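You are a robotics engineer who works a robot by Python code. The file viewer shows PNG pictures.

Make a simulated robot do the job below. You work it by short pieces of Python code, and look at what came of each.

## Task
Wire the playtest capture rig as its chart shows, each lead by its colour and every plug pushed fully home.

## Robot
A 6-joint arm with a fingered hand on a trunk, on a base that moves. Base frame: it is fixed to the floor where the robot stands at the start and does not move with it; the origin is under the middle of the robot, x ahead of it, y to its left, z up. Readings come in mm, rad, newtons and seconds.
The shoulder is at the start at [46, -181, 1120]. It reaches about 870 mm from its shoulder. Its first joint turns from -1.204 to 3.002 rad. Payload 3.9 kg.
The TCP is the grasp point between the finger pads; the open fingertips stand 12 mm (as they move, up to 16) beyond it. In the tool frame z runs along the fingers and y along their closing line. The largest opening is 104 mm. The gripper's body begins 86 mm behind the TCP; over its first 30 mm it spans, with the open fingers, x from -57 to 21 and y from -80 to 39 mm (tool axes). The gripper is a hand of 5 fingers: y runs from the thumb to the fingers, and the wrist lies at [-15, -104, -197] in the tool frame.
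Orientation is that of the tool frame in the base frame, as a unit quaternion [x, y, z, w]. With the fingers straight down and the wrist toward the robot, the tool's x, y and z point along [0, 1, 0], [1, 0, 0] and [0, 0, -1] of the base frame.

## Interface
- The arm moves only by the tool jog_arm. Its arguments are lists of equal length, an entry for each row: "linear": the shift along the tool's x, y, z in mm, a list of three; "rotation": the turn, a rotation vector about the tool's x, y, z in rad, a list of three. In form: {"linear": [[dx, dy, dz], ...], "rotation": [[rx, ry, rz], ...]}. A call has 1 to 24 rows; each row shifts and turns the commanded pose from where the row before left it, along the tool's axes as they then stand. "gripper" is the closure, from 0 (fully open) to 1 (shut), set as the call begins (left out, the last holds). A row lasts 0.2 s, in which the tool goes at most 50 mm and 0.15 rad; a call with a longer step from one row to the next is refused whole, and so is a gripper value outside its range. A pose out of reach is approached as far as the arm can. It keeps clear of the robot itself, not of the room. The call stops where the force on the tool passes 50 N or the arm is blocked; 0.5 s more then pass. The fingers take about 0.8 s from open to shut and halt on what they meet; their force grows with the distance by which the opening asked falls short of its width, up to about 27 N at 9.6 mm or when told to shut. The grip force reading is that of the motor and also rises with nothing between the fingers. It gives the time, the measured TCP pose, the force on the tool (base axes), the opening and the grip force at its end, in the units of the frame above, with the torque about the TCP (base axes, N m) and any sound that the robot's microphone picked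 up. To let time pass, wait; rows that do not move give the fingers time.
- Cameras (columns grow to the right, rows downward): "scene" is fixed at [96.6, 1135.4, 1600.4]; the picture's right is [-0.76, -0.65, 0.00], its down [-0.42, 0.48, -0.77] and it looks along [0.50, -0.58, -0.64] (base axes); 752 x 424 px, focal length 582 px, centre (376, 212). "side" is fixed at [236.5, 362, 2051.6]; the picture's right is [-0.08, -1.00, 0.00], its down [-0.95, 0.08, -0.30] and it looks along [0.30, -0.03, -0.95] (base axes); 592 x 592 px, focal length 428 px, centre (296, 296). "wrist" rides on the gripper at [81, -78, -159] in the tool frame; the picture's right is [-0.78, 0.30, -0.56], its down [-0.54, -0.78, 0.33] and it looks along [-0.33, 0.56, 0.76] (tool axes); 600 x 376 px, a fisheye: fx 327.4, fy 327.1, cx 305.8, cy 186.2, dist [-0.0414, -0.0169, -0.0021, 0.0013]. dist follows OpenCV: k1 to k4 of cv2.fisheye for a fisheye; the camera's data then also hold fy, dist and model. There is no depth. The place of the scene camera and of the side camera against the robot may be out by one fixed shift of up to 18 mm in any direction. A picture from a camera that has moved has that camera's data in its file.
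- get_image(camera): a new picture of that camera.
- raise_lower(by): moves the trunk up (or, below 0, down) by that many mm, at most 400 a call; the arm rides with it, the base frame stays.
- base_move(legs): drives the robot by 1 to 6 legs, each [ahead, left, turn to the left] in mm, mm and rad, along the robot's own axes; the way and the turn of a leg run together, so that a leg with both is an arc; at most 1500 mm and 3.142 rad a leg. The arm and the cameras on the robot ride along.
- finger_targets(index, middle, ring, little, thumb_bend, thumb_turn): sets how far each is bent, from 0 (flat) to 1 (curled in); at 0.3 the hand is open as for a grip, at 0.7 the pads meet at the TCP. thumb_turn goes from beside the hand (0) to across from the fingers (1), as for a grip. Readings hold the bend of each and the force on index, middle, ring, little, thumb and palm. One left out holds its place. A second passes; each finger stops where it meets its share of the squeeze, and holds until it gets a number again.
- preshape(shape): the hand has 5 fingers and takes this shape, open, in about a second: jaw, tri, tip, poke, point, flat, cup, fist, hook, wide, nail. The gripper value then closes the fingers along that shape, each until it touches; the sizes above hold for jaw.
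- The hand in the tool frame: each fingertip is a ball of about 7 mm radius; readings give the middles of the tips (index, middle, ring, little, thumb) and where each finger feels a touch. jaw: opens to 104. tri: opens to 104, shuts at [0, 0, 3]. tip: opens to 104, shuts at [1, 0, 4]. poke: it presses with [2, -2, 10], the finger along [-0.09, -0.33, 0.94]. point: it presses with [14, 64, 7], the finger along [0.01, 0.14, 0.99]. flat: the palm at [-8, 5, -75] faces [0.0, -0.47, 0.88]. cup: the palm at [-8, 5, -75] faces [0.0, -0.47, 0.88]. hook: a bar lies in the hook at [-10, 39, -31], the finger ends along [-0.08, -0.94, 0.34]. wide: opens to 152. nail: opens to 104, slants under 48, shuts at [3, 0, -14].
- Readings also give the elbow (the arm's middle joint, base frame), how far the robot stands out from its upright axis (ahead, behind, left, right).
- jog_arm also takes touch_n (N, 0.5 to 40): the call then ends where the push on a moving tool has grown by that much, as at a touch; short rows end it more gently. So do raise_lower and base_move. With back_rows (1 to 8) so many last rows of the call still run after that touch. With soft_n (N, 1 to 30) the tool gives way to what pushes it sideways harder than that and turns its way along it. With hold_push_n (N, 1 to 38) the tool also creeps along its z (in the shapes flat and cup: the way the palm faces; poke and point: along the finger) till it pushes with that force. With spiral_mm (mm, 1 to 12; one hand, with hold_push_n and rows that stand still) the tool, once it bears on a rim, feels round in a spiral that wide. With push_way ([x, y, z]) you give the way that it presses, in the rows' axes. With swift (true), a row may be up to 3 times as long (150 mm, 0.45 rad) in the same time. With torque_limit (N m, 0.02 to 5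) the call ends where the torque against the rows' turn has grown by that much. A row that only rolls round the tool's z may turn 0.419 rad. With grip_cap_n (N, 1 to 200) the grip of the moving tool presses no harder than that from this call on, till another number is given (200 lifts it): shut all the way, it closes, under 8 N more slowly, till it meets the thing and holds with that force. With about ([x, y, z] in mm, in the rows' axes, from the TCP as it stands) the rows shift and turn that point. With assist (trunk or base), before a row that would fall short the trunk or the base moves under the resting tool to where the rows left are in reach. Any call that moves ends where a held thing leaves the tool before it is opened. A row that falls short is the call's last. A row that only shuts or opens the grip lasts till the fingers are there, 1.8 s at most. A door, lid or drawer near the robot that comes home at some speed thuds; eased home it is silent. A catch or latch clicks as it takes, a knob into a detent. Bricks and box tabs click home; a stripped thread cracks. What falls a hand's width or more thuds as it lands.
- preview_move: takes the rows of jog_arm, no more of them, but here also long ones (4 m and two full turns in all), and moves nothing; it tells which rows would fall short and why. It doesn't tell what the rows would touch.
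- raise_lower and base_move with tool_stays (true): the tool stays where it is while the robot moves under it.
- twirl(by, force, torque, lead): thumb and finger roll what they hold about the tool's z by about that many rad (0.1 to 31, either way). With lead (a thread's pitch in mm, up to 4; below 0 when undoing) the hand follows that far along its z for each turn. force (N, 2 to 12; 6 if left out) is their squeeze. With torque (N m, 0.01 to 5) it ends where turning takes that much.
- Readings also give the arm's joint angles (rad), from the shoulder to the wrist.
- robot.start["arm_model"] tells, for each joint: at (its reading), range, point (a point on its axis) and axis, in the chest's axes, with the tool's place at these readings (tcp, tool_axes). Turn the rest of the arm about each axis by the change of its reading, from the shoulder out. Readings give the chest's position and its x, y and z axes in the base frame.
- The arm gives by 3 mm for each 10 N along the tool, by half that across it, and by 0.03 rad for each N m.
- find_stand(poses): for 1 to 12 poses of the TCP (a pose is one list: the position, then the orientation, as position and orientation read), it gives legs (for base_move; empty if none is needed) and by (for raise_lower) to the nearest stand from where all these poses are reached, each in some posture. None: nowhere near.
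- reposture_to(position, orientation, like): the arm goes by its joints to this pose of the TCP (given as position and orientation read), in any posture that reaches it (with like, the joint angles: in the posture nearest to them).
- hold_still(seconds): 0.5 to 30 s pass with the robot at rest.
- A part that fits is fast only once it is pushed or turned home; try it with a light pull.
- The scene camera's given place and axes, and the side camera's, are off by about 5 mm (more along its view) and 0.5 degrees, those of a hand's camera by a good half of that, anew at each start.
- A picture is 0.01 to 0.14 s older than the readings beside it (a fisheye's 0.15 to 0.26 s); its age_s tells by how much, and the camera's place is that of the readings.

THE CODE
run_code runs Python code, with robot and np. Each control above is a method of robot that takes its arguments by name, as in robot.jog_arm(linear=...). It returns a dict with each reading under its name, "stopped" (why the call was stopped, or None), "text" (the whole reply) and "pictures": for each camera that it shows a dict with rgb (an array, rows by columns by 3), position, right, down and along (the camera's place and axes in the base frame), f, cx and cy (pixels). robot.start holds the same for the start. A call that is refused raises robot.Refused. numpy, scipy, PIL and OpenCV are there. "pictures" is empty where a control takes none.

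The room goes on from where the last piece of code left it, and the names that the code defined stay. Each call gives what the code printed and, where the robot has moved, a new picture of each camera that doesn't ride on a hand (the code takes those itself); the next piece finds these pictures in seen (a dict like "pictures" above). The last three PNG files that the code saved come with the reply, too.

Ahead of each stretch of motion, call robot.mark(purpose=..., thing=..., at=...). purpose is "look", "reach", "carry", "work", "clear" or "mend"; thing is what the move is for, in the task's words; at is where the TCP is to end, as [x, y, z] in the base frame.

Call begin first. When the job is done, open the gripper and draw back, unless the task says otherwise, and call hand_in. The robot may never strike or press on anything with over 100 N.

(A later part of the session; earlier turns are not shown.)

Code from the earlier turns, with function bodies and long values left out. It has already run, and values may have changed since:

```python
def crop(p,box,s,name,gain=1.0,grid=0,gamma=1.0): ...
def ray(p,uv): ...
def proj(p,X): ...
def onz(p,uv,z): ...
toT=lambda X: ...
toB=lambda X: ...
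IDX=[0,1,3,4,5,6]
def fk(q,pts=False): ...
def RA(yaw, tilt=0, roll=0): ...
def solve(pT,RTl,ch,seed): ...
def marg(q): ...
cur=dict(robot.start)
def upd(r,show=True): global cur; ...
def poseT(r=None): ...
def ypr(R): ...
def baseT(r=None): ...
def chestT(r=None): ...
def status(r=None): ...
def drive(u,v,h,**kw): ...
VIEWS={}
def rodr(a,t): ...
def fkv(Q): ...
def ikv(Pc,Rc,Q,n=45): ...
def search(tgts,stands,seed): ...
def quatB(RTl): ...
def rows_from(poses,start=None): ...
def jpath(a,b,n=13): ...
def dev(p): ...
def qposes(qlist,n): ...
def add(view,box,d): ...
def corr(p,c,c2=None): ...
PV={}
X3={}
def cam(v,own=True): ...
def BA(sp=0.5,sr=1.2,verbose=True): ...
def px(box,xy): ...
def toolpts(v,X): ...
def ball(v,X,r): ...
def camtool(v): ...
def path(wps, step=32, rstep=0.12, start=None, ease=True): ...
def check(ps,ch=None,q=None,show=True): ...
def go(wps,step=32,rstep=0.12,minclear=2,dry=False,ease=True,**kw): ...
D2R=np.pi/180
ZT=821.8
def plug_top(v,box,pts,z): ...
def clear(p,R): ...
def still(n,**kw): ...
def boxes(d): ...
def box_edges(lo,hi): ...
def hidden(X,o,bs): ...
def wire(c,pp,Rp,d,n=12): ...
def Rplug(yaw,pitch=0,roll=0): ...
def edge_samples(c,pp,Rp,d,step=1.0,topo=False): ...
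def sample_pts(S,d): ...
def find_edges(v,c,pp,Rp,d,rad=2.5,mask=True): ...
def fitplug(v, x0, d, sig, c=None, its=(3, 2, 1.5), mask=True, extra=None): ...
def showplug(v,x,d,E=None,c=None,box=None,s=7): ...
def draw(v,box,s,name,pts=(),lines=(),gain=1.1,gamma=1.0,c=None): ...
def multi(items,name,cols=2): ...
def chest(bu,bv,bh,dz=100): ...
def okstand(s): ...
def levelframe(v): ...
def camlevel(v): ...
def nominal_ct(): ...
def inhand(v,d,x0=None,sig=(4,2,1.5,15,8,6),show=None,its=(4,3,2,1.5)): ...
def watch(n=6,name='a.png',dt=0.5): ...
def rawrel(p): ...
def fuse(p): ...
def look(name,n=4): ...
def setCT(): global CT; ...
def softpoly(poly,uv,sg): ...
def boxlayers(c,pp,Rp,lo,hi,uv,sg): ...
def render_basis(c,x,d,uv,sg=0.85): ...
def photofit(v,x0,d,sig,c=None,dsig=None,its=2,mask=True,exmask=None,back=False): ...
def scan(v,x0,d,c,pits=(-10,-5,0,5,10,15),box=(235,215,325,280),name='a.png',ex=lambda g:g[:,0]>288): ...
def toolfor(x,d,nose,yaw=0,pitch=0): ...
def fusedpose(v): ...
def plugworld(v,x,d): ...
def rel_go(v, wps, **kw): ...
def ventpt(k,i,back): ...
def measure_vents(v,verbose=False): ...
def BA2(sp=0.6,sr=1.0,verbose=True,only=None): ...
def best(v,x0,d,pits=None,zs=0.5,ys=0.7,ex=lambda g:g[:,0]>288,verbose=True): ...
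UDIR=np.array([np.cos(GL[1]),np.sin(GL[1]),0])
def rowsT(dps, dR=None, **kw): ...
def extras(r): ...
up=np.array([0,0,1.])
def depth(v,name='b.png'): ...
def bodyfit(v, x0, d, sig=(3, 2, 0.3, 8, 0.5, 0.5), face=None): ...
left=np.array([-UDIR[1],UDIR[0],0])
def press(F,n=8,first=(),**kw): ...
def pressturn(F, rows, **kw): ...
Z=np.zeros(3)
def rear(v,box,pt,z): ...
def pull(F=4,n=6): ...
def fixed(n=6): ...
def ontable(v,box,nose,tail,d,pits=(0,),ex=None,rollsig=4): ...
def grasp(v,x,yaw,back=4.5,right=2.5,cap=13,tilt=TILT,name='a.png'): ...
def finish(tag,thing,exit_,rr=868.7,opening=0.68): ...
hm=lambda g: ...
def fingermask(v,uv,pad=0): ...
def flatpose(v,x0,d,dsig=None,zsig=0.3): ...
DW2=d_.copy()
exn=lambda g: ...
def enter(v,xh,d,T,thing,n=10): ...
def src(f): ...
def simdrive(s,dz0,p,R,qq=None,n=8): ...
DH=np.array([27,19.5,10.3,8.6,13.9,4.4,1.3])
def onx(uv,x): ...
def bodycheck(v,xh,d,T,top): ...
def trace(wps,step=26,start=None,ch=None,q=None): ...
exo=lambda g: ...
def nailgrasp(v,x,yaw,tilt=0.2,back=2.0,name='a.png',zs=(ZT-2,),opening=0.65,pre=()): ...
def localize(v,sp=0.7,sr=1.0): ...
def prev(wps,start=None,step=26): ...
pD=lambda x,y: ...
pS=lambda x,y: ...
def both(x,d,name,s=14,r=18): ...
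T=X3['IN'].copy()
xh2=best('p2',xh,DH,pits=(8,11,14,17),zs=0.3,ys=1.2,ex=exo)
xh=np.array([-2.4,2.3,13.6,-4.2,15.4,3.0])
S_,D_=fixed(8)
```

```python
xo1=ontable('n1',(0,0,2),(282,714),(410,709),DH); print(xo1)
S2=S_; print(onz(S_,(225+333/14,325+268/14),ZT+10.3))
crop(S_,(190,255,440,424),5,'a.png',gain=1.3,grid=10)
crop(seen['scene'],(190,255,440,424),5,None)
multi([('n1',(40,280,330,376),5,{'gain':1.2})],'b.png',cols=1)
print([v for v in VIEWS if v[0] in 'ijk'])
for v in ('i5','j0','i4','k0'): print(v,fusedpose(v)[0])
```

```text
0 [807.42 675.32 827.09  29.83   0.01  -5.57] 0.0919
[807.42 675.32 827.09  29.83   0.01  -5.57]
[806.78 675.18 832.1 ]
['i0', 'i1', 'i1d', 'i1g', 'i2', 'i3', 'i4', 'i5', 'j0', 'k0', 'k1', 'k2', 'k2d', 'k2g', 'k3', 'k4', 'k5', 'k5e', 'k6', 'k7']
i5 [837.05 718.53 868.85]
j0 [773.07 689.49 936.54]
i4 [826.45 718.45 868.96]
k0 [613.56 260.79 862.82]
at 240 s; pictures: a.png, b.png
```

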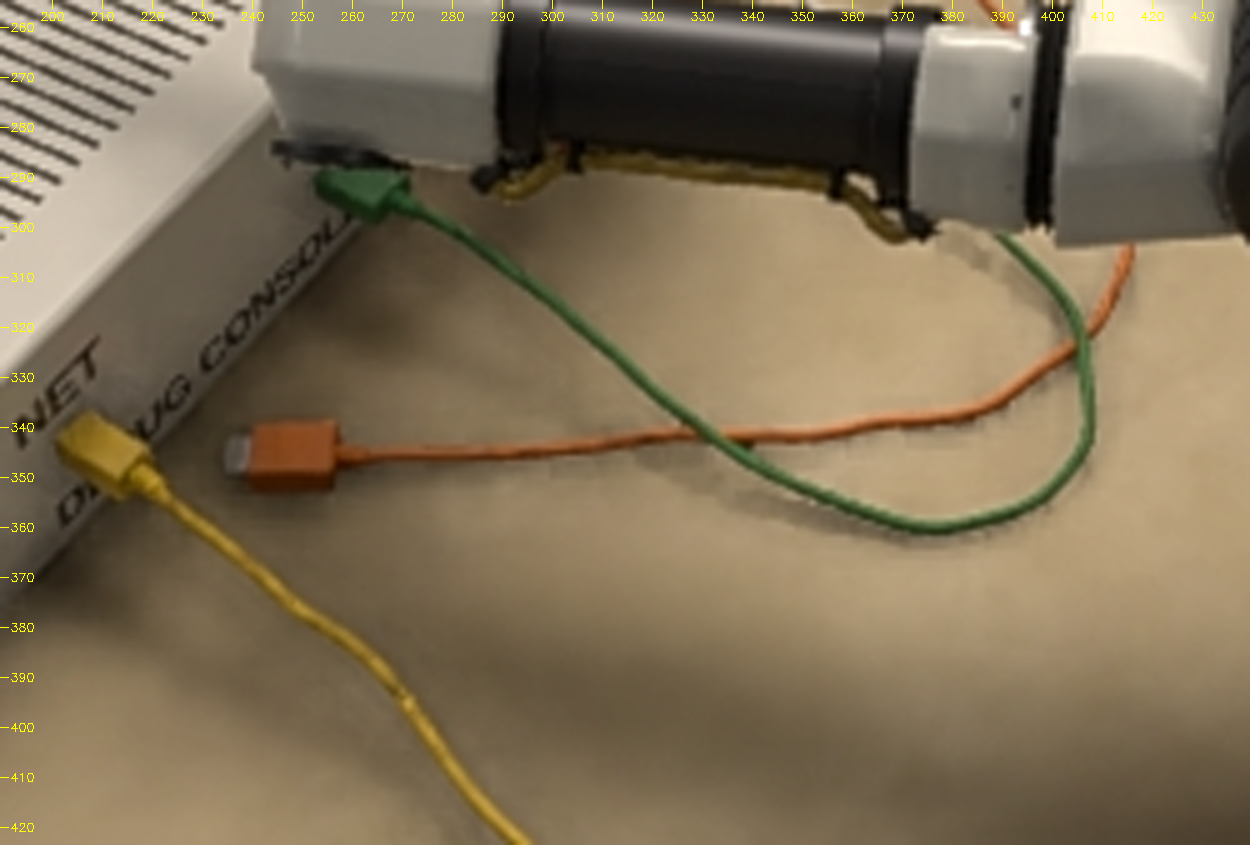

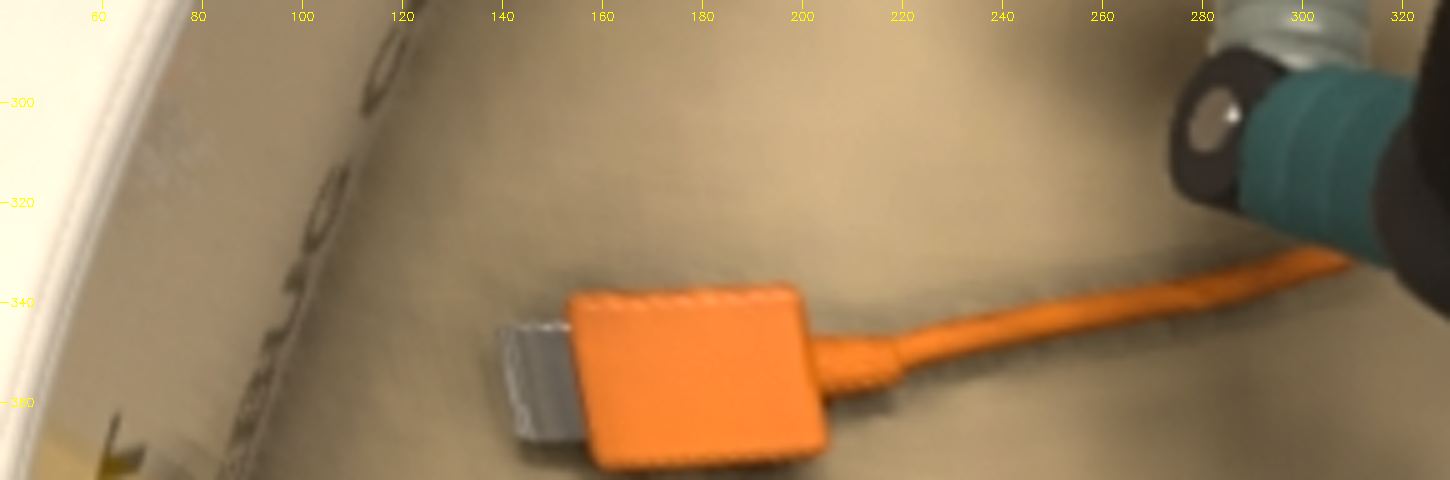

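```python
sp=lambda x,y:(190+x/5,255+y/5)
sidec=np.array([(90+x/6,250+y/6) for x,y in ((93,295),(97,325),(107,380),(115,430),(121,480),(124,560),(121,640))])
YC=[]
for q_ in ((140,470),(162,495),(200,527),(245,565),(290,603),(360,650),(405,700)):
    o,d=ray(S_,sp(*q_)); zz=np.arange(822,875,0.25); X=o+d*((zz-o[2])/d[2])[:,None]; uv=proj(D_,X)
    e=np.abs(uv[:,0]-np.interp(uv[:,1],sidec[:,1],sidec[:,0])); YC.append(X[e.argmin()]); print(X[e.argmin()].round(1),e.min().round(2))
YC=np.array(YC)
print('green',[onz(S_,sp(*q_),ZT+3).round() [:2].tolist() for q_ in ((800,487),(935,528),(1030,503),(1088,430),(1083,345))])
print('orange',[onz(S_,sp(*q_),ZT+3).round()[:2].tolist() for q_ in ((500,452),(715,435),(970,412),(1083,345),(1130,250))])
st0=[(206,650,0.42,160)]; q0=np.array(cur['joint angles']); chx=chest(*st0[0])
for z in (860,900,950):
  for v_ in (640,560,480,400,320):
    row=[]
    for u_ in (540,580,620,660,700,740):
        b_=(-2,0,0)
        t_=[(np.array([u_,v_,z],float),RA(yw*D2R,0.27,0)) for yw in (0,20,40,60,80)]
        M,Q_=search(t_,st0,q0)
        for yw,m,q in zip((0,20,40,60,80),M[:,0],Q_[:,0]):
            el=chx[0]+chx[1]@fk(q,True)[2][2]; r_=np.linalg.norm((el-chx[0])[:2])
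            if m>b_[0]: b_=(round(float(m),2),yw,int(r_))
        row.append(b_)
    print(z,v_,row)
```

```text
[822.7 723.4 865.5] 0.03
[813.3 725.3 861.2] 0.01
[797.9 727.  857. ] 0.03
[779.8 729.1 852.2] 0.04
[761.7 731.2 847.8] 0.03
[733.4 734.  847. ] 0.02
[713.9 739.  841.8] 0.02
green [[656.0, 607.0], [610.0, 600.0], [588.0, 577.0], [584.0, 542.0], [602.0, 511.0]]
orange [[750.0, 641.0], [692.0, 602.0], [622.0, 554.0], [602.0, 511.0], [606.0, 465.0]]
860 640 [(0.0, 80, 303), (0.06, 80, 331), (0.11, 80, 353), (0.05, 80, 371), (-1.0, 0, 496), (-1.0, 0, 497)]
860 560 [(-1.0, 0, 241), (-1.0, 0, 261), (-1.0, 0, 304), (-1.0, 0, 492), (-1.0, 0, 493), (-1.0, 0, 495)]
860 480 [(-1.0, 0, 345), (-1.0, 0, 409), (0.04, 80, 496), (0.01, 80, 486), (-1.0, 0, 490), (-1.0, 0, 491)]
860 400 [(-1.0, 0, 476), (-1.0, 0, 476), (-1.0, 0, 478), (-1.0, 0, 479), (0.05, 60, 500), (0.07, 60, 485)]
860 320 [(-1.0, 0, 513), (-1.0, 0, 510), (-1.0, 0, 498), (-1.0, 0, 482), (-1.0, 0, 477), (-1.0, 0, 480)]
900 640 [(0.12, 80, 278), (0.19, 80, 311), (-1.0, 0, 486), (-1.0, 0, 485), (-1.0, 0, 497), (-1.0, 0, 498)]
900 560 [(-1.0, 0, 226), (-1.0, 0, 237), (-1.0, 0, 288), (-1.0, 0, 493), (-1.0, 0, 495), (-1.0, 0, 496)]
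900 480 [(-1.0, 0, 348), (-1.0, 0, 456), (0.0, 60, 487), (0.02, 60, 478), (0.03, 80, 495), (0.0, 80, 477)]
900 400 [(-1.0, 0, 476), (-1.0, 0, 476), (-1.0, 0, 478), (-1.0, 0, 479), (-1.0, 0, 482), (0.08, 60, 505)]
900 320 [(-1.0, 0, 511), (-1.0, 0, 511), (-1.0, 0, 512), (-1.0, 0, 504), (-1.0, 0, 486), (-1.0, 0, 480)]
950 640 [(-1.0, 0, 178), (0.14, 80, 278), (-1.0, 0, 489), (-1.0, 0, 490), (-1.0, 0, 498), (-1.0, 0, 499)]
950 560 [(-1.0, 0, 199), (-1.0, 0, 207), (-1.0, 0, 279), (-1.0, 0, 495), (-1.0, 0, 496), (-1.0, 0, 497)]
950 480 [(-1.0, 0, 278), (-1.0, 0, 465), (-1.0, 0, 481), (0.0, 60, 503), (0.11, 60, 491), (0.09, 80, 500)]
950 400 [(-1.0, 0, 499), (-1.0, 0, 488), (-1.0, 0, 478), (-1.0, 0, 480), (-1.0, 0, 483), (-1.0, 0, 485)]
950 320 [(-1.0, 0, 513), (-1.0, 0, 512), (-1.0, 0, 512), (-1.0, 0, 511), (-1.0, 0, 506), (-1.0, 0, 488)]
at 240 s; pictures: none, as the robot has not moved
```

```python
for pp,a in (((766,478,852),(3*D2R,0.2,0)),((766,478,852),(3*D2R,0.27,0)),((740,480,860),(0,0.27,0)),((740,480,860),(20*D2R,0.27,0)),((700,480,860),(20*D2R,0.27,0)),((700,480,860),(20*D2R,0.1,0)),((700,480,860),(20*D2R,0.1,0.2)),((700,480,860),(20*D2R,0.1,-0.2))):
    q,e=solve(np.array(pp,float),RA(*a),chestT(),q0); M,Q_=search([(np.array(pp,float),RA(*a))],st0,q0); print(pp,np.round(a,2),round(e,1),q[IDX],'|',M[0,0].round(2),Q_[0,0][IDX])
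print(chestT()[0],chx[0]); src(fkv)
```

```text
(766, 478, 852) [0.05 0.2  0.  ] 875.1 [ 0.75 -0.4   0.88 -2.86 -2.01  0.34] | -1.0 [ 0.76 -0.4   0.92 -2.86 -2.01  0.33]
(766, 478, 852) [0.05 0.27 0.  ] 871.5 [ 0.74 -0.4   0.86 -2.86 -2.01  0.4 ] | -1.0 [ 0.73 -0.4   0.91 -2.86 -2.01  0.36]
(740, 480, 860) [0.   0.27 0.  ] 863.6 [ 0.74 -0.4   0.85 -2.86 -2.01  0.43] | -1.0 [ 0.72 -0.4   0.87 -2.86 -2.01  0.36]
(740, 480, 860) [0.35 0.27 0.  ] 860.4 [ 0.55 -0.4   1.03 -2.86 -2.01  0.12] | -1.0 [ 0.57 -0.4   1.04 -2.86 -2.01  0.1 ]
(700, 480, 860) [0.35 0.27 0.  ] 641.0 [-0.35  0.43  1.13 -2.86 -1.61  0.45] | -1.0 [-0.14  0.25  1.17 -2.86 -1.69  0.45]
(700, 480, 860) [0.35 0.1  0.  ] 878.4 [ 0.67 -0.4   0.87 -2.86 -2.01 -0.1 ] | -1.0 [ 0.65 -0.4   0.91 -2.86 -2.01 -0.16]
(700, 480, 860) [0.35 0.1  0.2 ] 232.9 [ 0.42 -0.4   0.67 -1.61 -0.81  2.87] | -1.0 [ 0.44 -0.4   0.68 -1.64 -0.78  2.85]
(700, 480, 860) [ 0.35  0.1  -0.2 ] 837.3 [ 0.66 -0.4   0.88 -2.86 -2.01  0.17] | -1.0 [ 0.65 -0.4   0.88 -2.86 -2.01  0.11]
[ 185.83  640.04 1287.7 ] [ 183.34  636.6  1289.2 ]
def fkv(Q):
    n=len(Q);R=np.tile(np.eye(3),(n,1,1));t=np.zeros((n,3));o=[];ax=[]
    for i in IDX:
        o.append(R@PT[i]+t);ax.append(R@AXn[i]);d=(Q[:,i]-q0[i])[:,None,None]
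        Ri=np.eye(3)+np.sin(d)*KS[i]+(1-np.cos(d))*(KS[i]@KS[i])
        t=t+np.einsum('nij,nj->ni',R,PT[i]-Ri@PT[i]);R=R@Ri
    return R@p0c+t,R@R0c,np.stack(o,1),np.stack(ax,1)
at 240 s; pictures: none, as the robot has not moved
```

```python
am=robot.start['arm_model']
q0=np.array(am['at'],float); qc=np.array(cur['joint angles']); ch=chestT(); print(ch[0]+ch[1]@fk(qc)[0],poseT()[0])
yws=(0,20,40,60,80)
for tl in (0.27,):
 for z_ in (860,910):
  for v_ in (640,560,480,400,320):
    row=[]
    for u_ in (540,580,620,660,700,740):
        t_=[(np.array([u_,v_,z_],float),RA(yw*D2R,tl,0)) for yw in yws]
        M,Q_=search(t_,st0,qc); k=M[:,0].argmax(); el=chx[0]+chx[1]@fk(Q_[k,0],True)[2][2]
        row.append((round(float(M[k,0]),2),yws[k],int(np.linalg.norm((el-chx[0])[:2]))))
    print(z_,v_,row)
```

```text
[840.84 481.89 850.63] [843.25 478.35 847.6 ]
860 640 [(-1.0, 0, 49), (-1.0, 0, 66), (0.05, 80, 64), (0.17, 80, 104), (0.26, 80, 145), (0.34, 80, 183)]
860 560 [(0.12, 80, 161), (0.18, 80, 177), (0.26, 80, 197), (0.36, 80, 219), (0.46, 80, 239), (0.58, 80, 257)]
860 480 [(0.19, 40, 174), (0.26, 40, 185), (0.33, 40, 201), (0.42, 40, 219), (0.53, 40, 237), (0.57, 40, 255)]
860 400 [(0.22, 0, 222), (0.27, 20, 281), (0.35, 20, 289), (0.37, 20, 295), (0.48, 40, 355), (0.6, 40, 349)]
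860 320 [(0.22, 0, 392), (0.22, 0, 389), (0.32, 20, 450), (0.42, 20, 430), (0.51, 20, 410), (0.62, 40, 445)]
910 640 [(-1.0, 0, 50), (-1.0, 0, 76), (-1.0, 0, 108), (0.13, 80, 101), (0.24, 80, 149), (0.33, 80, 190)]
910 560 [(-1.0, 0, 49), (0.04, 80, 163), (0.18, 60, 107), (0.3, 60, 148), (0.4, 60, 186), (0.47, 60, 219)]
910 480 [(0.06, 20, 92), (0.21, 20, 118), (0.29, 20, 152), (0.29, 40, 226), (0.4, 40, 248), (0.44, 60, 324)]
910 400 [(0.06, 0, 224), (0.12, 20, 300), (0.21, 20, 311), (0.22, 40, 412), (0.34, 40, 396), (0.47, 40, 381)]
910 320 [(-1.0, 0, 479), (-1.0, 0, 475), (0.12, 0, 448), (0.09, 0, 417), (0.38, 20, 475), (0.42, 20, 433)]
at 240 s; pictures: none, as the robot has not moved
```

```python
o1=np.array([807.3,675.3]); yw=36; TL=0.265
a=np.array([np.cos(yw*D2R),np.sin(yw*D2R),0]); pg=np.r_[o1,813.]-2.6*a
HOPEN=[((2,-25,-15),8),((2,-38,-19),8),((2,-51,-22),9),((0,-49,-42),11),((-3,-46,-58),13),((-5,-37,-72),20),((2,25,-14),8),((6,40,-18),8),((8,55,-34),9),((10,37,-65),14),((-10,30,-25),10),((-28,30,-30),10),((-45,25,-40),10)]
Yd=np.array([np.interp(np.linspace(0,6,60),np.arange(7),YC[:,k]) for k in range(3)]).T
for dz_ in (0,10,20,30):
    Rg=RA(yw*D2R,TL,0); P_=[(pg+[0,0,dz_]+Rg@np.array(c,float),r_) for c,r_ in HOPEN]
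    print(dz_,'yellow',min(np.linalg.norm(Yd-X_,axis=1).min()-r_-2 for X_,r_ in P_).round(1),'console',min(851.5-X_[0]-r_ for X_,r_ in P_).round(1),'table',[round(X_[2]-r_-ZT,1) for X_,r_ in P_[-3:]])
ex_=[((800,520,884),(8*D2R,0.22,0)),((786,610,882),(26*D2R,0.25,0)),((797,668,852),(yw*D2R,TL,0))]
p,R=poseT(); W=[(p+[-11,0,24],tuple(ypr(R)))]+ex_
trace(W+[(pg,(yw*D2R,TL,0))],step=40); em,mm,cl,q=check(path(W,step=26)); prev(W+[(pg,(yw*D2R,TL,0))])
for u_ in (836,840):
    for y_ in (3,-3,-6): print(u_,y_,clear(np.array([u_,59,848.]),RA(y_*D2R,TL,0)))
```

```text
0 yellow 10.7 console 5.9 table [np.float64(2.7), np.float64(2.8), np.float64(8.0)]
10 yellow 7.1 console 5.9 table [np.float64(12.7), np.float64(12.8), np.float64(18.0)]
20 yellow 6.5 console 5.9 table [np.float64(22.7), np.float64(22.8), np.float64(28.0)]
30 yellow 10.8 console 5.9 table [np.float64(32.7), np.float64(32.8), np.float64(38.0)]
[836. 478. 866.] [-3. 10. -2.] 0.0 [ 0.56  0.13  1.08 -0.58 -1.74  1.95] [ 492.  534. 1024.]
[813. 495. 881.] [ 2. 11. -1.] 0.0 [ 0.46  0.1   1.3  -0.61 -1.78  1.85] [ 463.  533. 1005.]
[800. 521. 884.] [ 8. 13.  0.] 0.0 [ 0.4   0.04  1.42 -0.65 -1.74  1.77] [440. 543. 994.]
[792. 553. 884.] [15. 13.  0.] 0.0 [ 0.37 -0.03  1.46 -0.7  -1.68  1.69] [422. 560. 989.]
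[787. 586. 883.] [22. 14.  0.] 0.0 [ 0.35 -0.1   1.48 -0.75 -1.61  1.61] [407. 580. 988.]
[787. 622. 880.] [28. 15.  0.] 0.0 [ 0.35 -0.17  1.46 -0.79 -1.52  1.54] [396. 599. 990.]
[793. 657. 865.] [34. 15.  0.] 0.0 [ 0.36 -0.21  1.39 -0.81 -1.41  1.51] [393. 613. 994.]
[802. 673. 832.] [36. 15.  0.] 0.0 [ 0.38 -0.21  1.24 -0.82 -1.31  1.59] [399. 615. 997.]
[805. 674. 813.] [36. 15.  0.] 0.0 [ 0.39 -0.2   1.16 -0.82 -1.27  1.64] [403. 613. 998.]
check n 11 err 0.0 margin 0.19 (j2) q4 1.04 elbow z 988 r 209 clear (1.5, (6, 30, -18), 2)
would fall short: row 9, 10 (row 9: the arm would meet the robot's body; short by 24.0 mm and 0.07 rad; another posture of the arm reaches the last pose; with assist the robot looks for a place from which the rows are in reach)
836 3 (1.9, (8, 48, -32), 4)
836 -3 (5.1, (4, 14, -13), 4)
836 -6 (1.5, (81, -78, -159), 5)
840 3 (-2.1, (8, 48, -32), 4)
840 -3 (1.1, (4, 14, -13), 4)
840 -6 (-2.5, (81, -78, -159), 5)
at 240 s; pictures: scene, side
```

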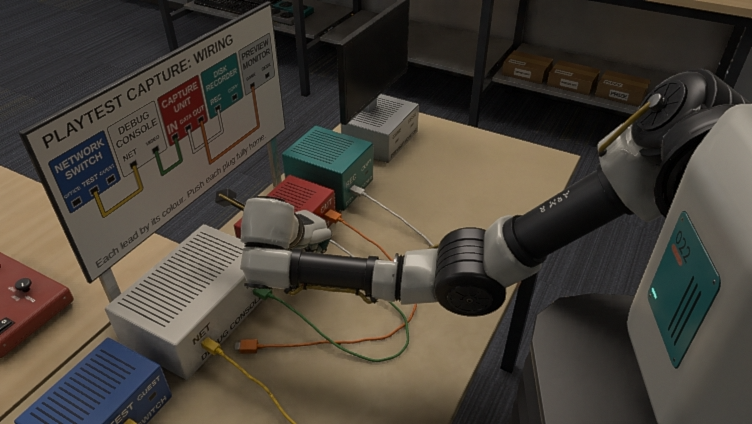

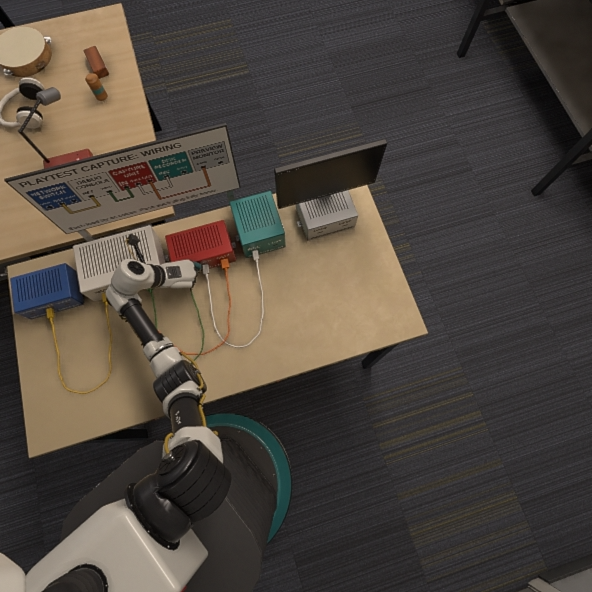

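```python
tgs=[(pg,yw),((797,668,852),yw),((770,665,880),yw),((680,665,895),yw+4),((590,640,900),yw),((548,560,900),yw-10)]
t_=[(np.array(p_,float),RA(y_*D2R,TL,0)) for p_,y_ in tgs]
stands=[(u,v,h,160) for u in (110,130,150,170,190) for v in range(720,881,20) for h in (0.2,0.3,0.42,0.52,0.62) if okstand((u,v))]
M,Q_=search(t_,stands,qc); Rr=np.zeros(M.shape)
for j,s in enumerate(stands):
    ch=chest(*s)
    for i in range(len(t_)): Rr[i,j]=np.linalg.norm((ch[1]@fk(Q_[i,j],True)[2][2])[:2])
sc=np.minimum(M.min(0),(Rr.min(0)-205)/120)
for k in np.argsort(-sc)[:10]: print(stands[k],round(sc[k],2),M[:,k].round(2),Rr[:,k].round(),Q_[-1,k][IDX])
```

```text
(110, 860, 0.3, 160) 0.33 [0.39 0.54 0.56 0.55 0.45 0.33] [329. 325. 310. 264. 245. 351.] [-0.32  0.55  2.18 -0.15 -1.61  1.73]
(110, 880, 0.3, 160) 0.32 [0.4  0.55 0.61 0.55 0.43 0.32] [334. 331. 318. 280. 275. 393.] [-0.4   0.7   2.19 -0.05 -1.57  1.86]
(130, 860, 0.3, 160) 0.27 [0.49 0.55 0.56 0.53 0.39 0.27] [313. 310. 298. 253. 237. 358.] [-0.39  0.56  2.24 -0.16 -1.61  1.77]
(130, 880, 0.3, 160) 0.27 [0.5  0.59 0.61 0.53 0.37 0.27] [319. 317. 307. 271. 271. 405.] [-0.49  0.74  2.25 -0.05 -1.56  1.94]
(110, 820, 0.42, 160) 0.26 [0.48 0.61 0.62 0.48 0.39 0.26] [325. 323. 311. 267. 244. 356.] [-0.41  0.55  2.25 -0.18 -1.69  1.87]
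(110, 840, 0.42, 160) 0.25 [0.49 0.63 0.63 0.49 0.38 0.25] [329. 329. 320. 285. 277. 406.] [-0.52  0.74  2.27 -0.06 -1.64  2.05]
(110, 860, 0.42, 160) 0.23 [0.51 0.64 0.64 0.49 0.36 0.23] [335. 336. 329. 304. 313. 473.] [-0.72  1.09  2.29  0.09 -1.52  2.39]
(110, 780, 0.52, 160) 0.23 [0.53 0.64 0.56 0.43 0.34 0.23] [323. 322. 312. 267. 233. 337.] [-0.43  0.48  2.29 -0.26 -1.76  1.9 ]
(150, 880, 0.3, 160) 0.21 [0.57 0.59 0.6  0.52 0.32 0.21] [304. 305. 296. 264. 268. 419.] [-0.59  0.79  2.3  -0.06 -1.55  2.02]
(150, 860, 0.3, 160) 0.21 [0.52 0.54 0.55 0.52 0.33 0.22] [297. 297. 286. 243. 230. 365.] [-0.47  0.58  2.29 -0.17 -1.6   1.82]
at 240 s; pictures: none, as the robot has not moved
```

```python
robot.mark(purpose='work',thing='light pull on the green plug in IN',at=cur['position'])
p0_=poseT()[0]; pull(4,7); F=toT(cur['wrist_force']); p1_=poseT()[0]; print('pull force',F,'went back',p0_-p1_)
if F[0]>2.5 and p0_[0]-p1_[0]<9.5:
    robot.mark(purpose='clear',thing='green plug in IN',at=toB([815,482,886]).tolist())
    still(1,gripper=0.73); p,R=poseT()
    go([(p+[-5,1,24],tuple(ypr(R))),((815,484,886),(4*D2R,0.22,0))],step=20,minclear=0)
    robot.mark(purpose='reach',thing='second orange plug',at=toB(pg).tolist())
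    r=drive(125,850,0.36); extras(r)
```

```text
t 241.7 stop None | pT [835.94 478.62 847.6 ] yaw/tilt/roll [-2.65 10.08 -2.02] | F [ 2.76 -1.42 -1.7 ] w 12.8 ff 20.4 | q [ 0.54  0.12  1.06 -0.59 -1.71  1.97] base [206.14 650.02   0.42]
[7.2, 13.5, -12.1] [4.7, -16.2, -15.0] [24.0, 0.1, 0.1, 0.0, 17.2, 0.0] torque [ 0.06  0.12 -0.02] ['mean force: [1.0, -0.63, -1.67]', 'touch: [[6.9, 9.8, -11.3], -, -, -, [4.6, -11.3, -12.7]]']
pull force [ 2.76 -1.42 -1.7 ] went back [ 7.31 -0.27  0.  ]
t 243.1 stop None | pT [836.3  478.85 847.5 ] yaw/tilt/roll [-2.55 10.3  -2.16] | F [-0.13  0.34  0.8 ] w 28.6 ff 0.1 | q [ 0.54  0.12  1.07 -0.59 -1.71  1.97] base [206.16 650.12   0.42]
[0.0, 0.0, 0.0, 0.0, 0.0, 0.0] [2.0, 21.1, -13.7] [3.0, -21.9, -14.8] []
check n 4 err 0.0 margin 0.23 (j6) q4 1.07 elbow z 1000 r 297 clear (5.2, (6, 30, -18), 2)
t 244.4 stop None | pT [815.38 483.85 886.9 ] yaw/tilt/roll [ 4.16 12.42  0.05] | F [ 0.05 -0.73 -0.1 ] w 27.9 ff 0.1 | q [ 0.42  0.13  1.39 -0.58 -1.78  1.81] base [206.16 650.12   0.42]
t 246.6 stop None | pT [721.44 647.29 887.  ] yaw/tilt/roll [ 0.55 12.47 -0.03] | F [-0.38 -0.33  0.1 ] w 27.9 ff 0.1 | q [ 0.43  0.12  1.39 -0.58 -1.78  1.81] base [127.02 853.     0.36]
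[2.0, 21.1, -13.7] [3.0, -21.9, -14.8] [0.0, 0.1, 0.0, 0.1, 0.0, 0.0] torque [-0.01 -0.05 -0.02] []
at 247 s; pictures: scene, side
```

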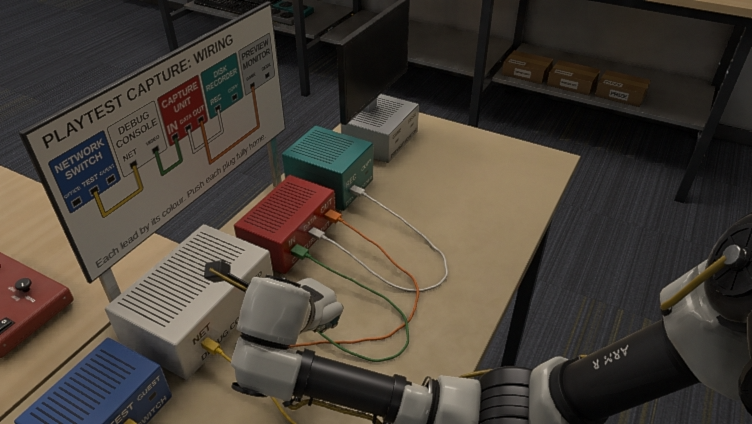

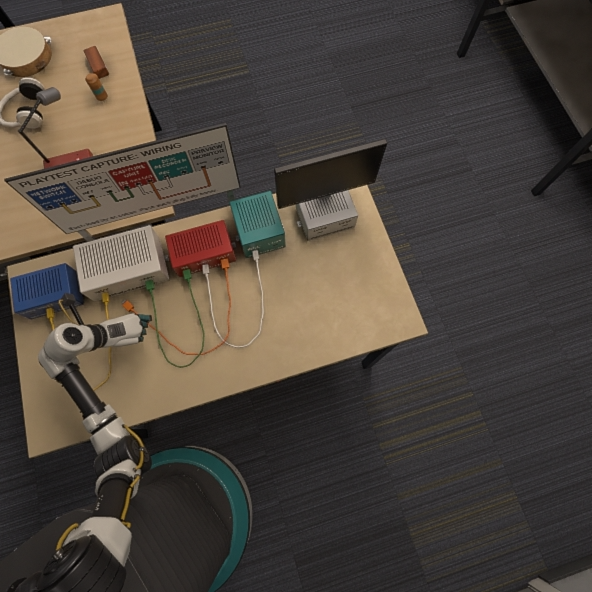

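```python
look('q0',8); localize('q0')
multi([('q0',(0,0,600,376),2,{})],'a.png',cols=1)
ims=[]
for k,d_ in (('IN',DH),('VIDEO',DH),('DATA',DW2),('OUT',DH)):
    x=np.r_[X3[k]-[1+d_[0]/2,0,0],0,0,0]; m=proj(cam('q0'),x[:3]).astype(int)
    if 25<m[0]<570 and 20<m[1]<350: ims.append(showplug('q0',x,d_,c=cam('q0'),s=9,box=(max(0,m[0]-35),max(0,m[1]-28),m[0]+35,m[1]+28)))
multi(ims,'b.png')
```

```text
q0 18 vents rms 0.08 [-0.35 -2.07  1.25 -0.54  0.2   0.75] tcp [722.76 645.73 886.88] cam [ 765.97  723.27 1060.9 ]
q0 19 vents rms 0.09 [-0.26 -1.99  1.15 -0.24  0.24  0.65] tcp [722.67 645.77 886.98] cam [ 765.87  723.37 1060.99]
at 247 s; pictures: a.png, b.png
```

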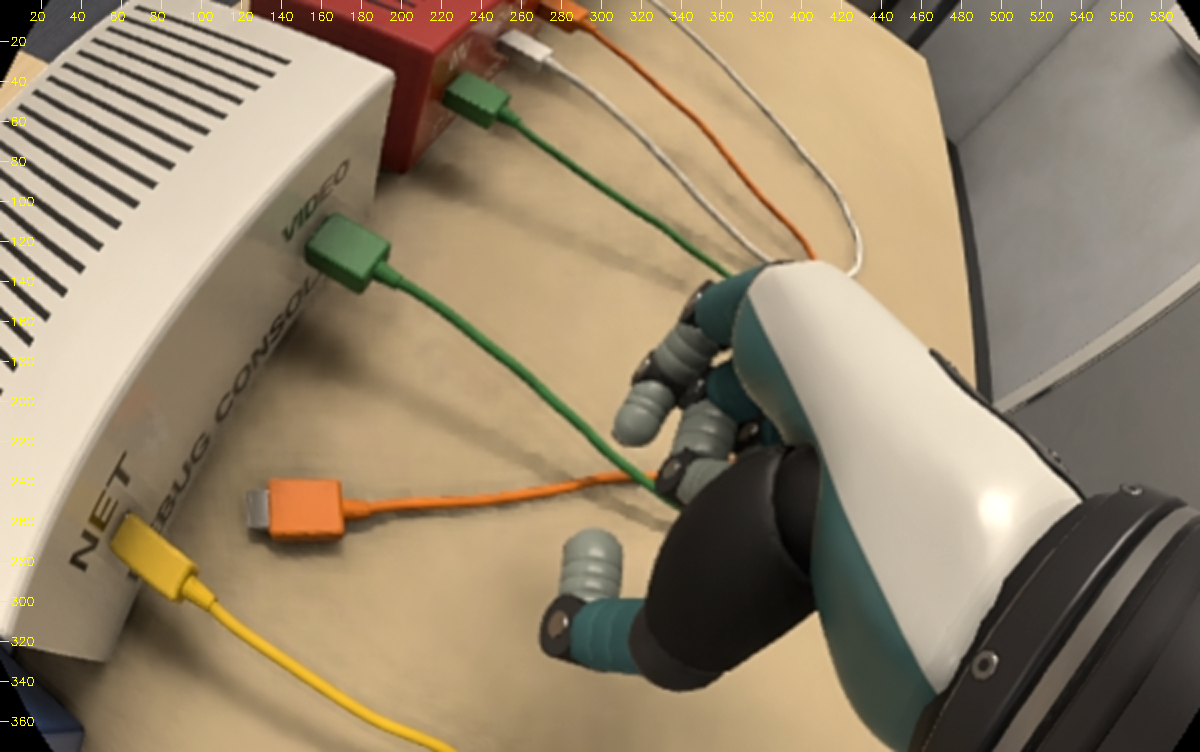

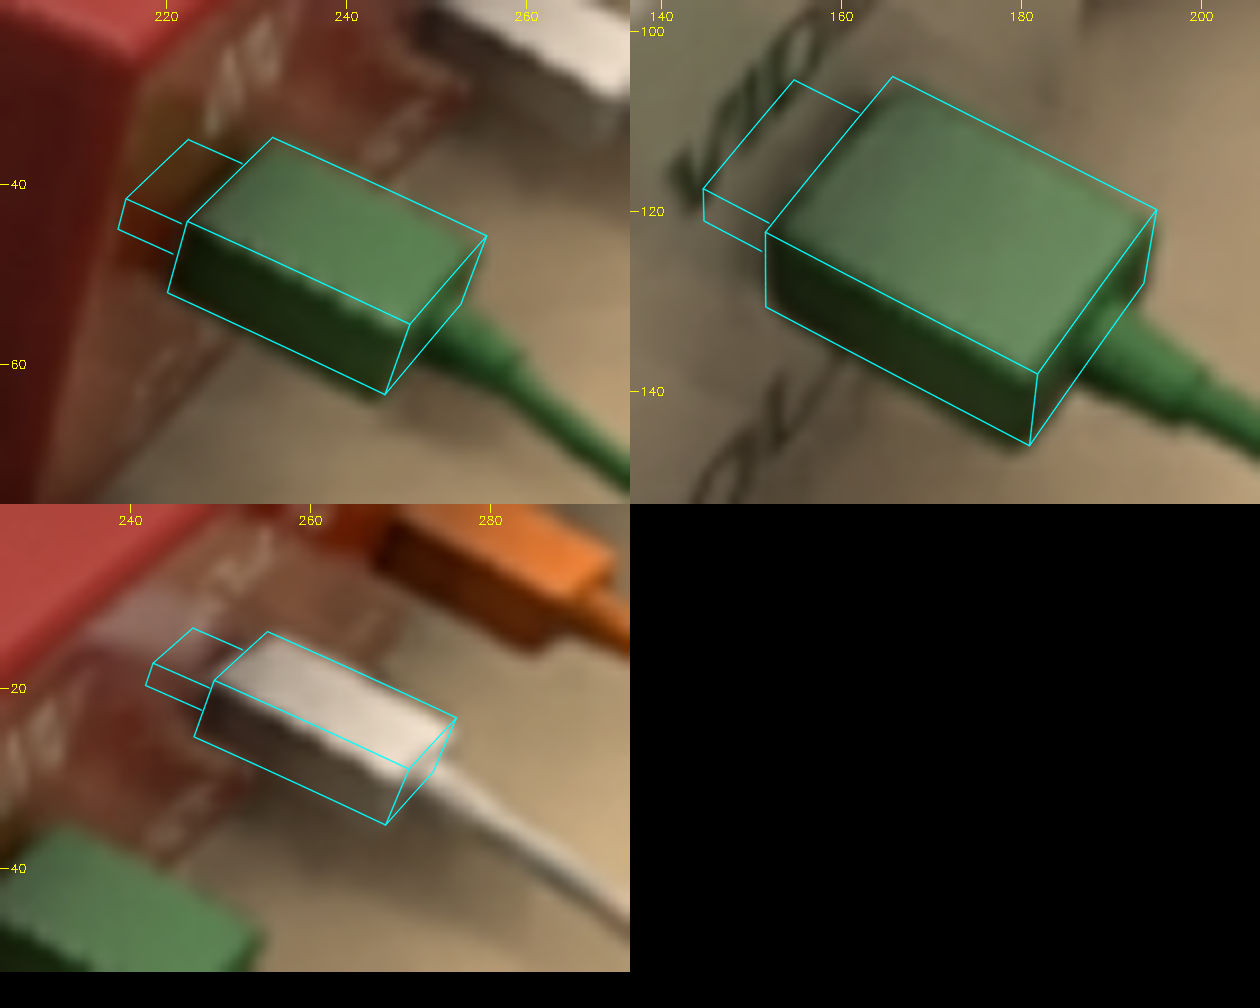

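```python
xo,_,_=flatpose('q0',xo1*[1,1,1,1,0,0],DH); o1=xo[:2].copy(); pg=np.r_[o1,813.]-2.6*a
W=[((778,662,868),(27*D2R,0.25,0)),(pg+[-3,-1,29],(yw*D2R,TL,0))]
em,mm,cl,q=check(path(W,step=22)); assert prev(W+[(pg,(yw*D2R,TL,0))])
robot.mark(purpose='reach',thing='second orange plug',at=toB(pg).tolist())
pf=fusedpose('q0')[0]; sh=0.5*(pf-poseT()[0])
rel_go('q0',[(np.array(w[0])+sh,w[1]) for w in W],step=22,gripper=0.67)
look('q1',6); localize('q1'); xo,_,_=flatpose('q1',xo*[1,1,1,1,0,0],DH)
multi([('q1',(0,0,600,376),2,{})],'a.png',cols=1)
```

```text
q0 [806.56 675.79 827.24  29.96   0.01   3.01] [27.  19.5 10.3  8.6 13.9  4.4  1.3] 0.104 in hand [ 95.64  29.2  -38.81  30.07  11.55  -3.6 ]
check n 7 err 0.0 margin 0.27 (j6) q4 1.20 elbow z 998 r 297 clear (13.4, (8, 48, -32), 1)
every row is in reach
check n 7 err 0.0 margin 0.27 (j6) q4 1.20 elbow z 998 r 297 clear (14.0, (8, 48, -32), 1)
t 248.4 stop None | pT [802.2  671.95 843.7 ] yaw/tilt/roll [36.03 15.12  0.26] | F [-0.02  0.82  0.4 ] w 34.1 ff 0.1 | q [ 0.44  0.18  1.21 -0.39 -1.23  1.4 ] base [126.99 852.9    0.36]
q1 23 vents rms 0.14 [ 0.93 -0.02 -1.4  -1.35  1.77  2.74] tcp [800.96 672.52 844.67] cam [ 785.46  755.46 1020.86]
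q1 22 vents rms 0.14 [ 1.08  0.09 -1.55 -1.38  1.05  3.02] tcp [800.82 672.65 844.74] cam [ 785.25  755.47 1020.99]
q1 [806.46 676.13 827.15  29.31   0.02   2.94] [27.  19.5 10.3  8.6 13.9  4.4  1.3] 0.224 in hand [  9.74  -0.57 -16.07  -6.66  10.62   3.86]
at 248 s; pictures: scene, side, a.png
```

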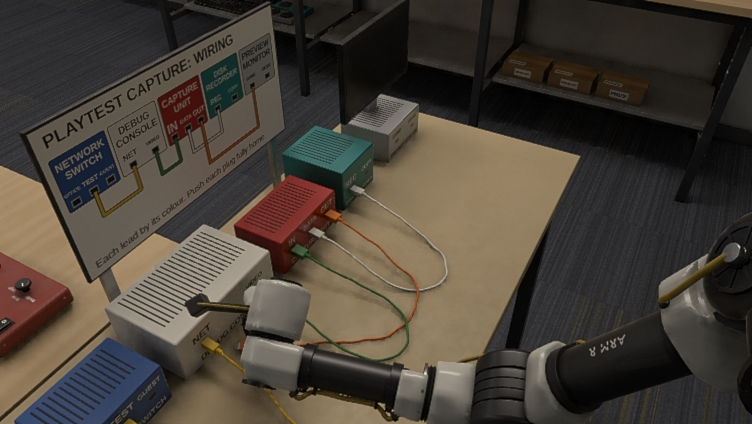

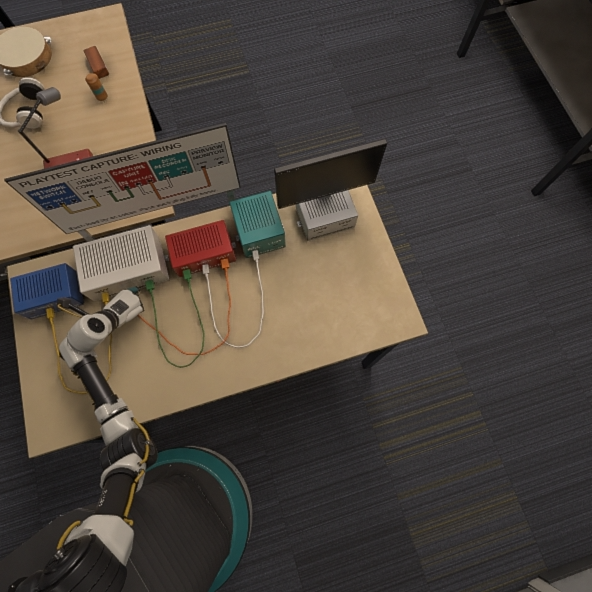

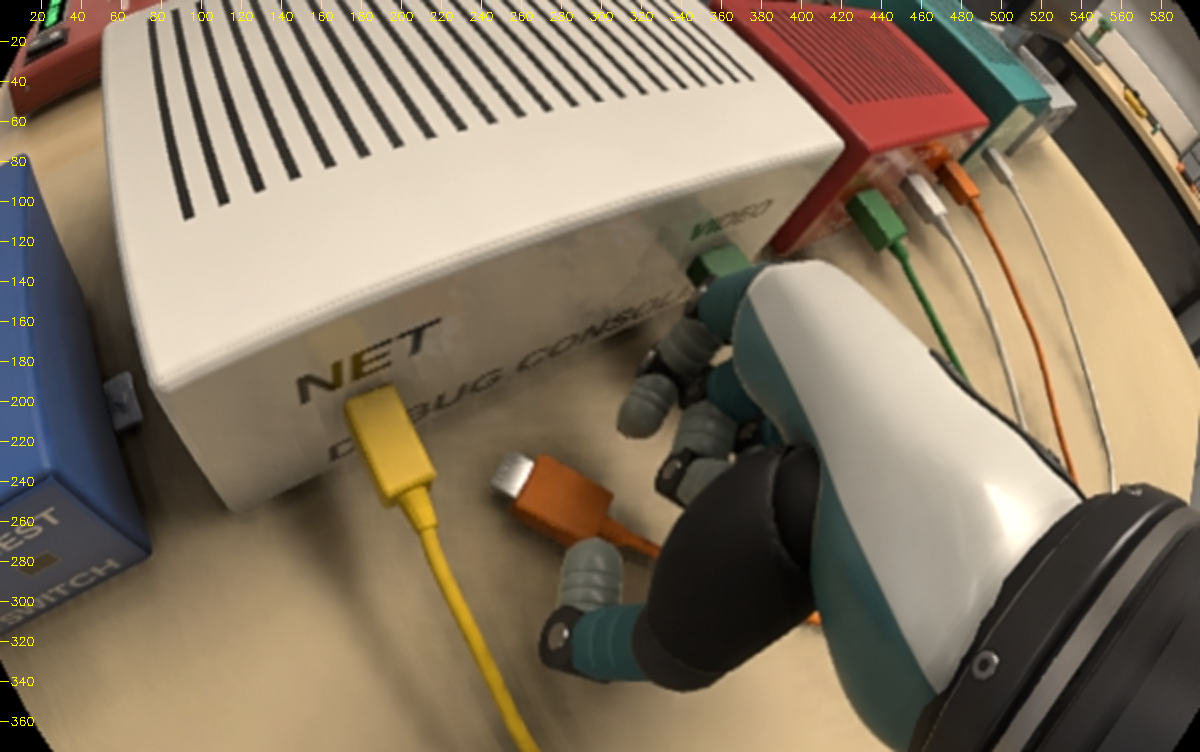

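```python
nailgrasp('q1',np.r_[806.6,675.9],35.0,tilt=TL,back=2.6,opening=0.67)
```

```text
check n 5 err 0.0 margin 0.58 (j2) q4 1.09 elbow z 1007 r 313 clear (10.2, (8, 48, -32), 1)
t 249.7 stop None | pT [804.47 674.83 817.5 ] yaw/tilt/roll [35.3  14.98 -0.21] | F [-0.54 -0.6   0.3 ] w 34.1 ff 0.0 | q [ 0.46  0.17  1.1  -0.44 -1.15  1.46] base [126.99 852.9    0.36]
t 251.3 stop None | pT [802.95 674.45 814.  ] yaw/tilt/roll [34.94 15.24 -0.15] | F [0.26 0.25 3.9 ] w 34.2 ff 0.1 | q [ 0.46  0.17  1.09 -0.44 -1.14  1.47] base [126.99 852.9    0.36]
[2.8, 24.1, -14.7] [1.9, -24.9, -14.9] [0.7, 0.0, 0.1, 0.0, 2.5, 0.0] torque [0.06 0.04 0.05] ['mean force: [0.04, -0.1, 1.4]', 'touch: [[-2.6, 19.7, -7.5], -, -, -, [-2.8, -27.5, -8.2]]']
t 252.5 stop None | pT [803.17 674.5  813.6 ] yaw/tilt/roll [34.94 15.24 -0.15] | F [-1.84  1.43  3.1 ] w 16.9 ff 4.8 | q [ 0.46  0.17  1.08 -0.44 -1.14  1.48] base [126.99 852.9    0.36]
[2.8, 14.4, -13.1] [2.8, -17.8, -14.1] [3.5, 0.1, 0.0, 0.1, 5.9, 0.1] torque [-0.01  0.02  0.  ] ['mean force: [-0.37, 0.06, 2.91]', 'touch: [[1.7, 10.2, -12.2], -, -, -, [0.5, -16.7, -11.0]]']
at 252 s; pictures: scene, side, a.png
```

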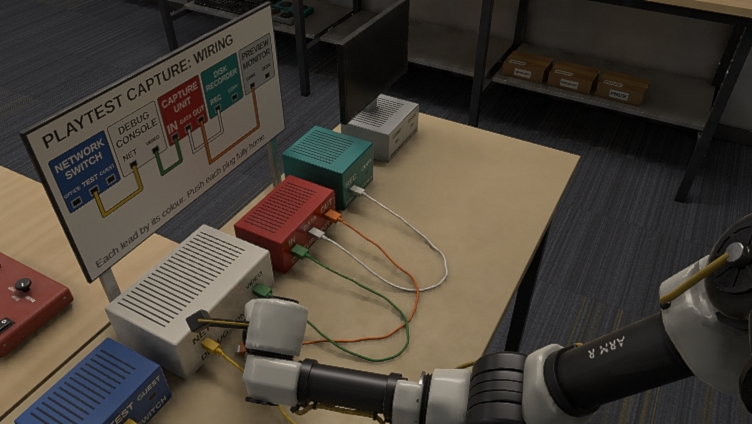

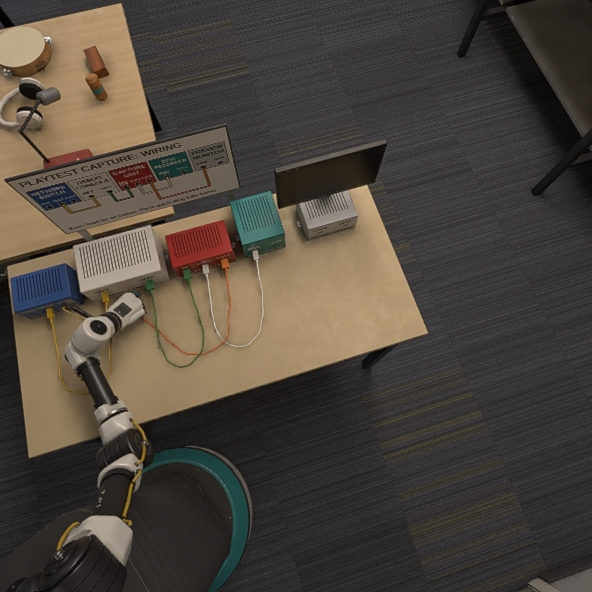

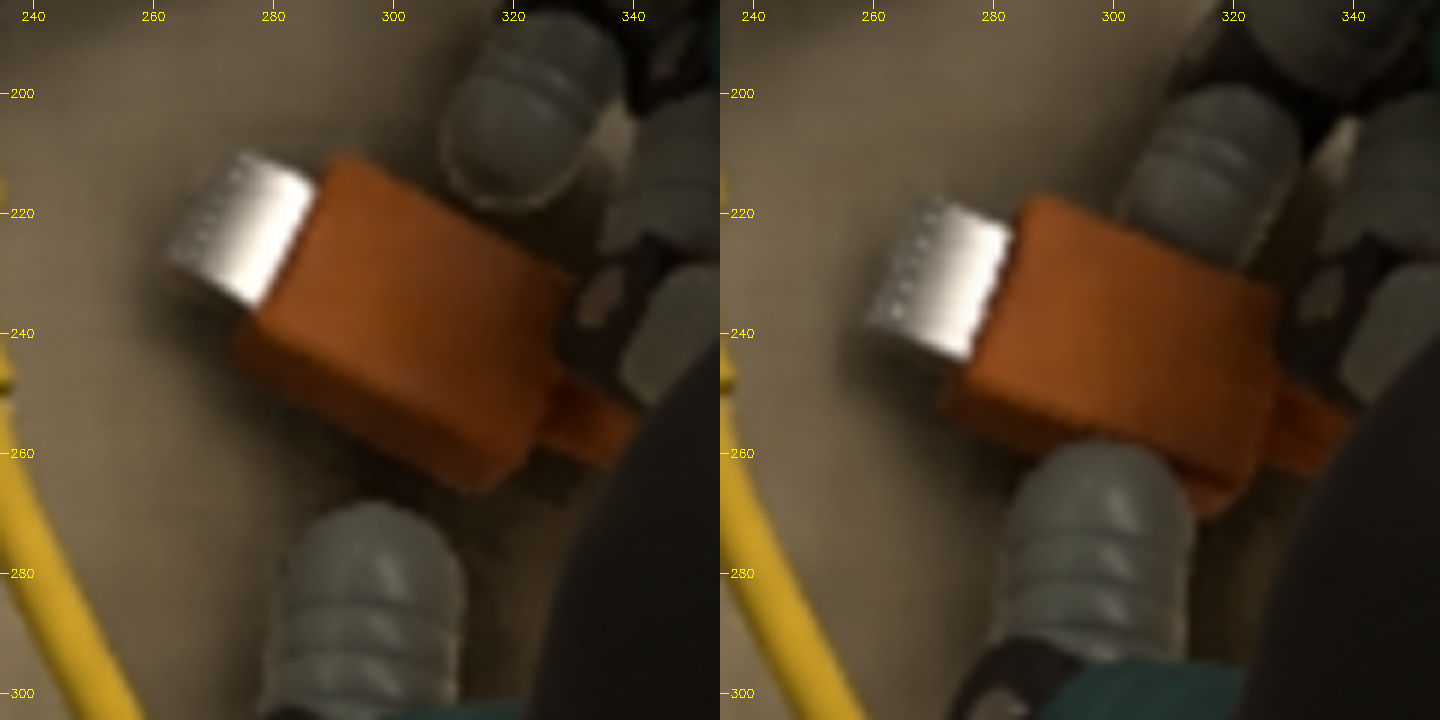

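```python
localize('q1g'); xg,xl,_=flatpose('q1g',np.r_[805,679,ZT+5.15,36,0,0],DH)
W1=[((768,670,858),(36*D2R,TL,0)),((680,668,872),(40*D2R,TL,0)),((590,645,884),(36*D2R,TL,0)),((548,560,898),(24*D2R,TL,0))]
p,R=poseT(); em,mm,cl,q=check(path(W1,step=26,start=(p+[0,0,18],R)))
assert prev(W1,(p+[0,0,18],R)) and em<1
robot.mark(purpose='carry',thing='orange plug round the green loop to the monitor GAME socket',at=toB([818,58,848.5]).tolist())
r=rowsT([4*up,7*up,7*up],gripper=1.0,grip_cap_n=12)
if r['width']>14 and not r['stopped']:
    go(W1,step=24)
    look('q2',4); multi([('q2',(0,0,600,376),2,{})],'a.png',cols=1)
    S_,D_=fixed(4); crop(S_,(250,200,530,424),4,'b.png',gain=1.3)
```

```text
q1g 9 vents rms 0.05 [-1.4  -0.65  0.58  0.11 -0.34 -0.23] tcp [805.01 675.54 813.17] cam [789.62 759.68 988.81]
q1g 9 vents rms 0.06 [-1.37 -0.62  0.52  0.1  -0.33 -0.2 ] tcp [804.96 675.56 813.22] cam [789.57 759.7  988.85]
q1g [804.33 679.24 826.68  35.26   0.01   3.16] [27.  19.5 10.3  8.6 13.9  4.4  1.3] 0.329 in hand [-0.9   3.34 13.54  0.3  10.56  3.29]
check n 14 err 0.0 margin 0.24 (j4) q4 1.21 elbow z 962 r 241 clear (21.1, (8, 48, -32), 1)
every row is in reach
t 253.5 stop None | pT [802.8  675.61 828.7 ] yaw/tilt/roll [34.94 15.13 -0.11] | F [-0.07 -0.8  -0.9 ] w 15.5 ff 5.2 | q [ 0.46  0.17  1.15 -0.43 -1.19  1.45] base [126.99 852.9    0.36]
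[2.5, 15.0, -12.7] [2.3, -17.5, -15.0] [7.4, 0.1, 0.1, 0.0, 7.4, 0.0] torque [ 0.01 -0.    0.  ] ['touch: [[2.4, 10.5, -10.2], -, -, -, [1.9, -10.9, -11.6]]']
check n 15 err 0.0 margin 0.25 (j4) q4 1.20 elbow z 962 r 239 clear (20.2, (8, 48, -32), 1)
t 257.6 stop None | pT [548.9  559.03 896.  ] yaw/tilt/roll [24.06 15.31 -0.2 ] | F [ 0.3   0.45 -0.8 ] w 15.0 ff 5.7 | q [-0.45  0.6   2.27 -0.16 -1.66  1.89] base [126.99 852.9    0.36]
['touch: [[2.0, 9.4, -11.2], -, -, -, [3.1, -10.9, -12.6]]']
at 258 s; pictures: scene, side, a.png, b.png
```

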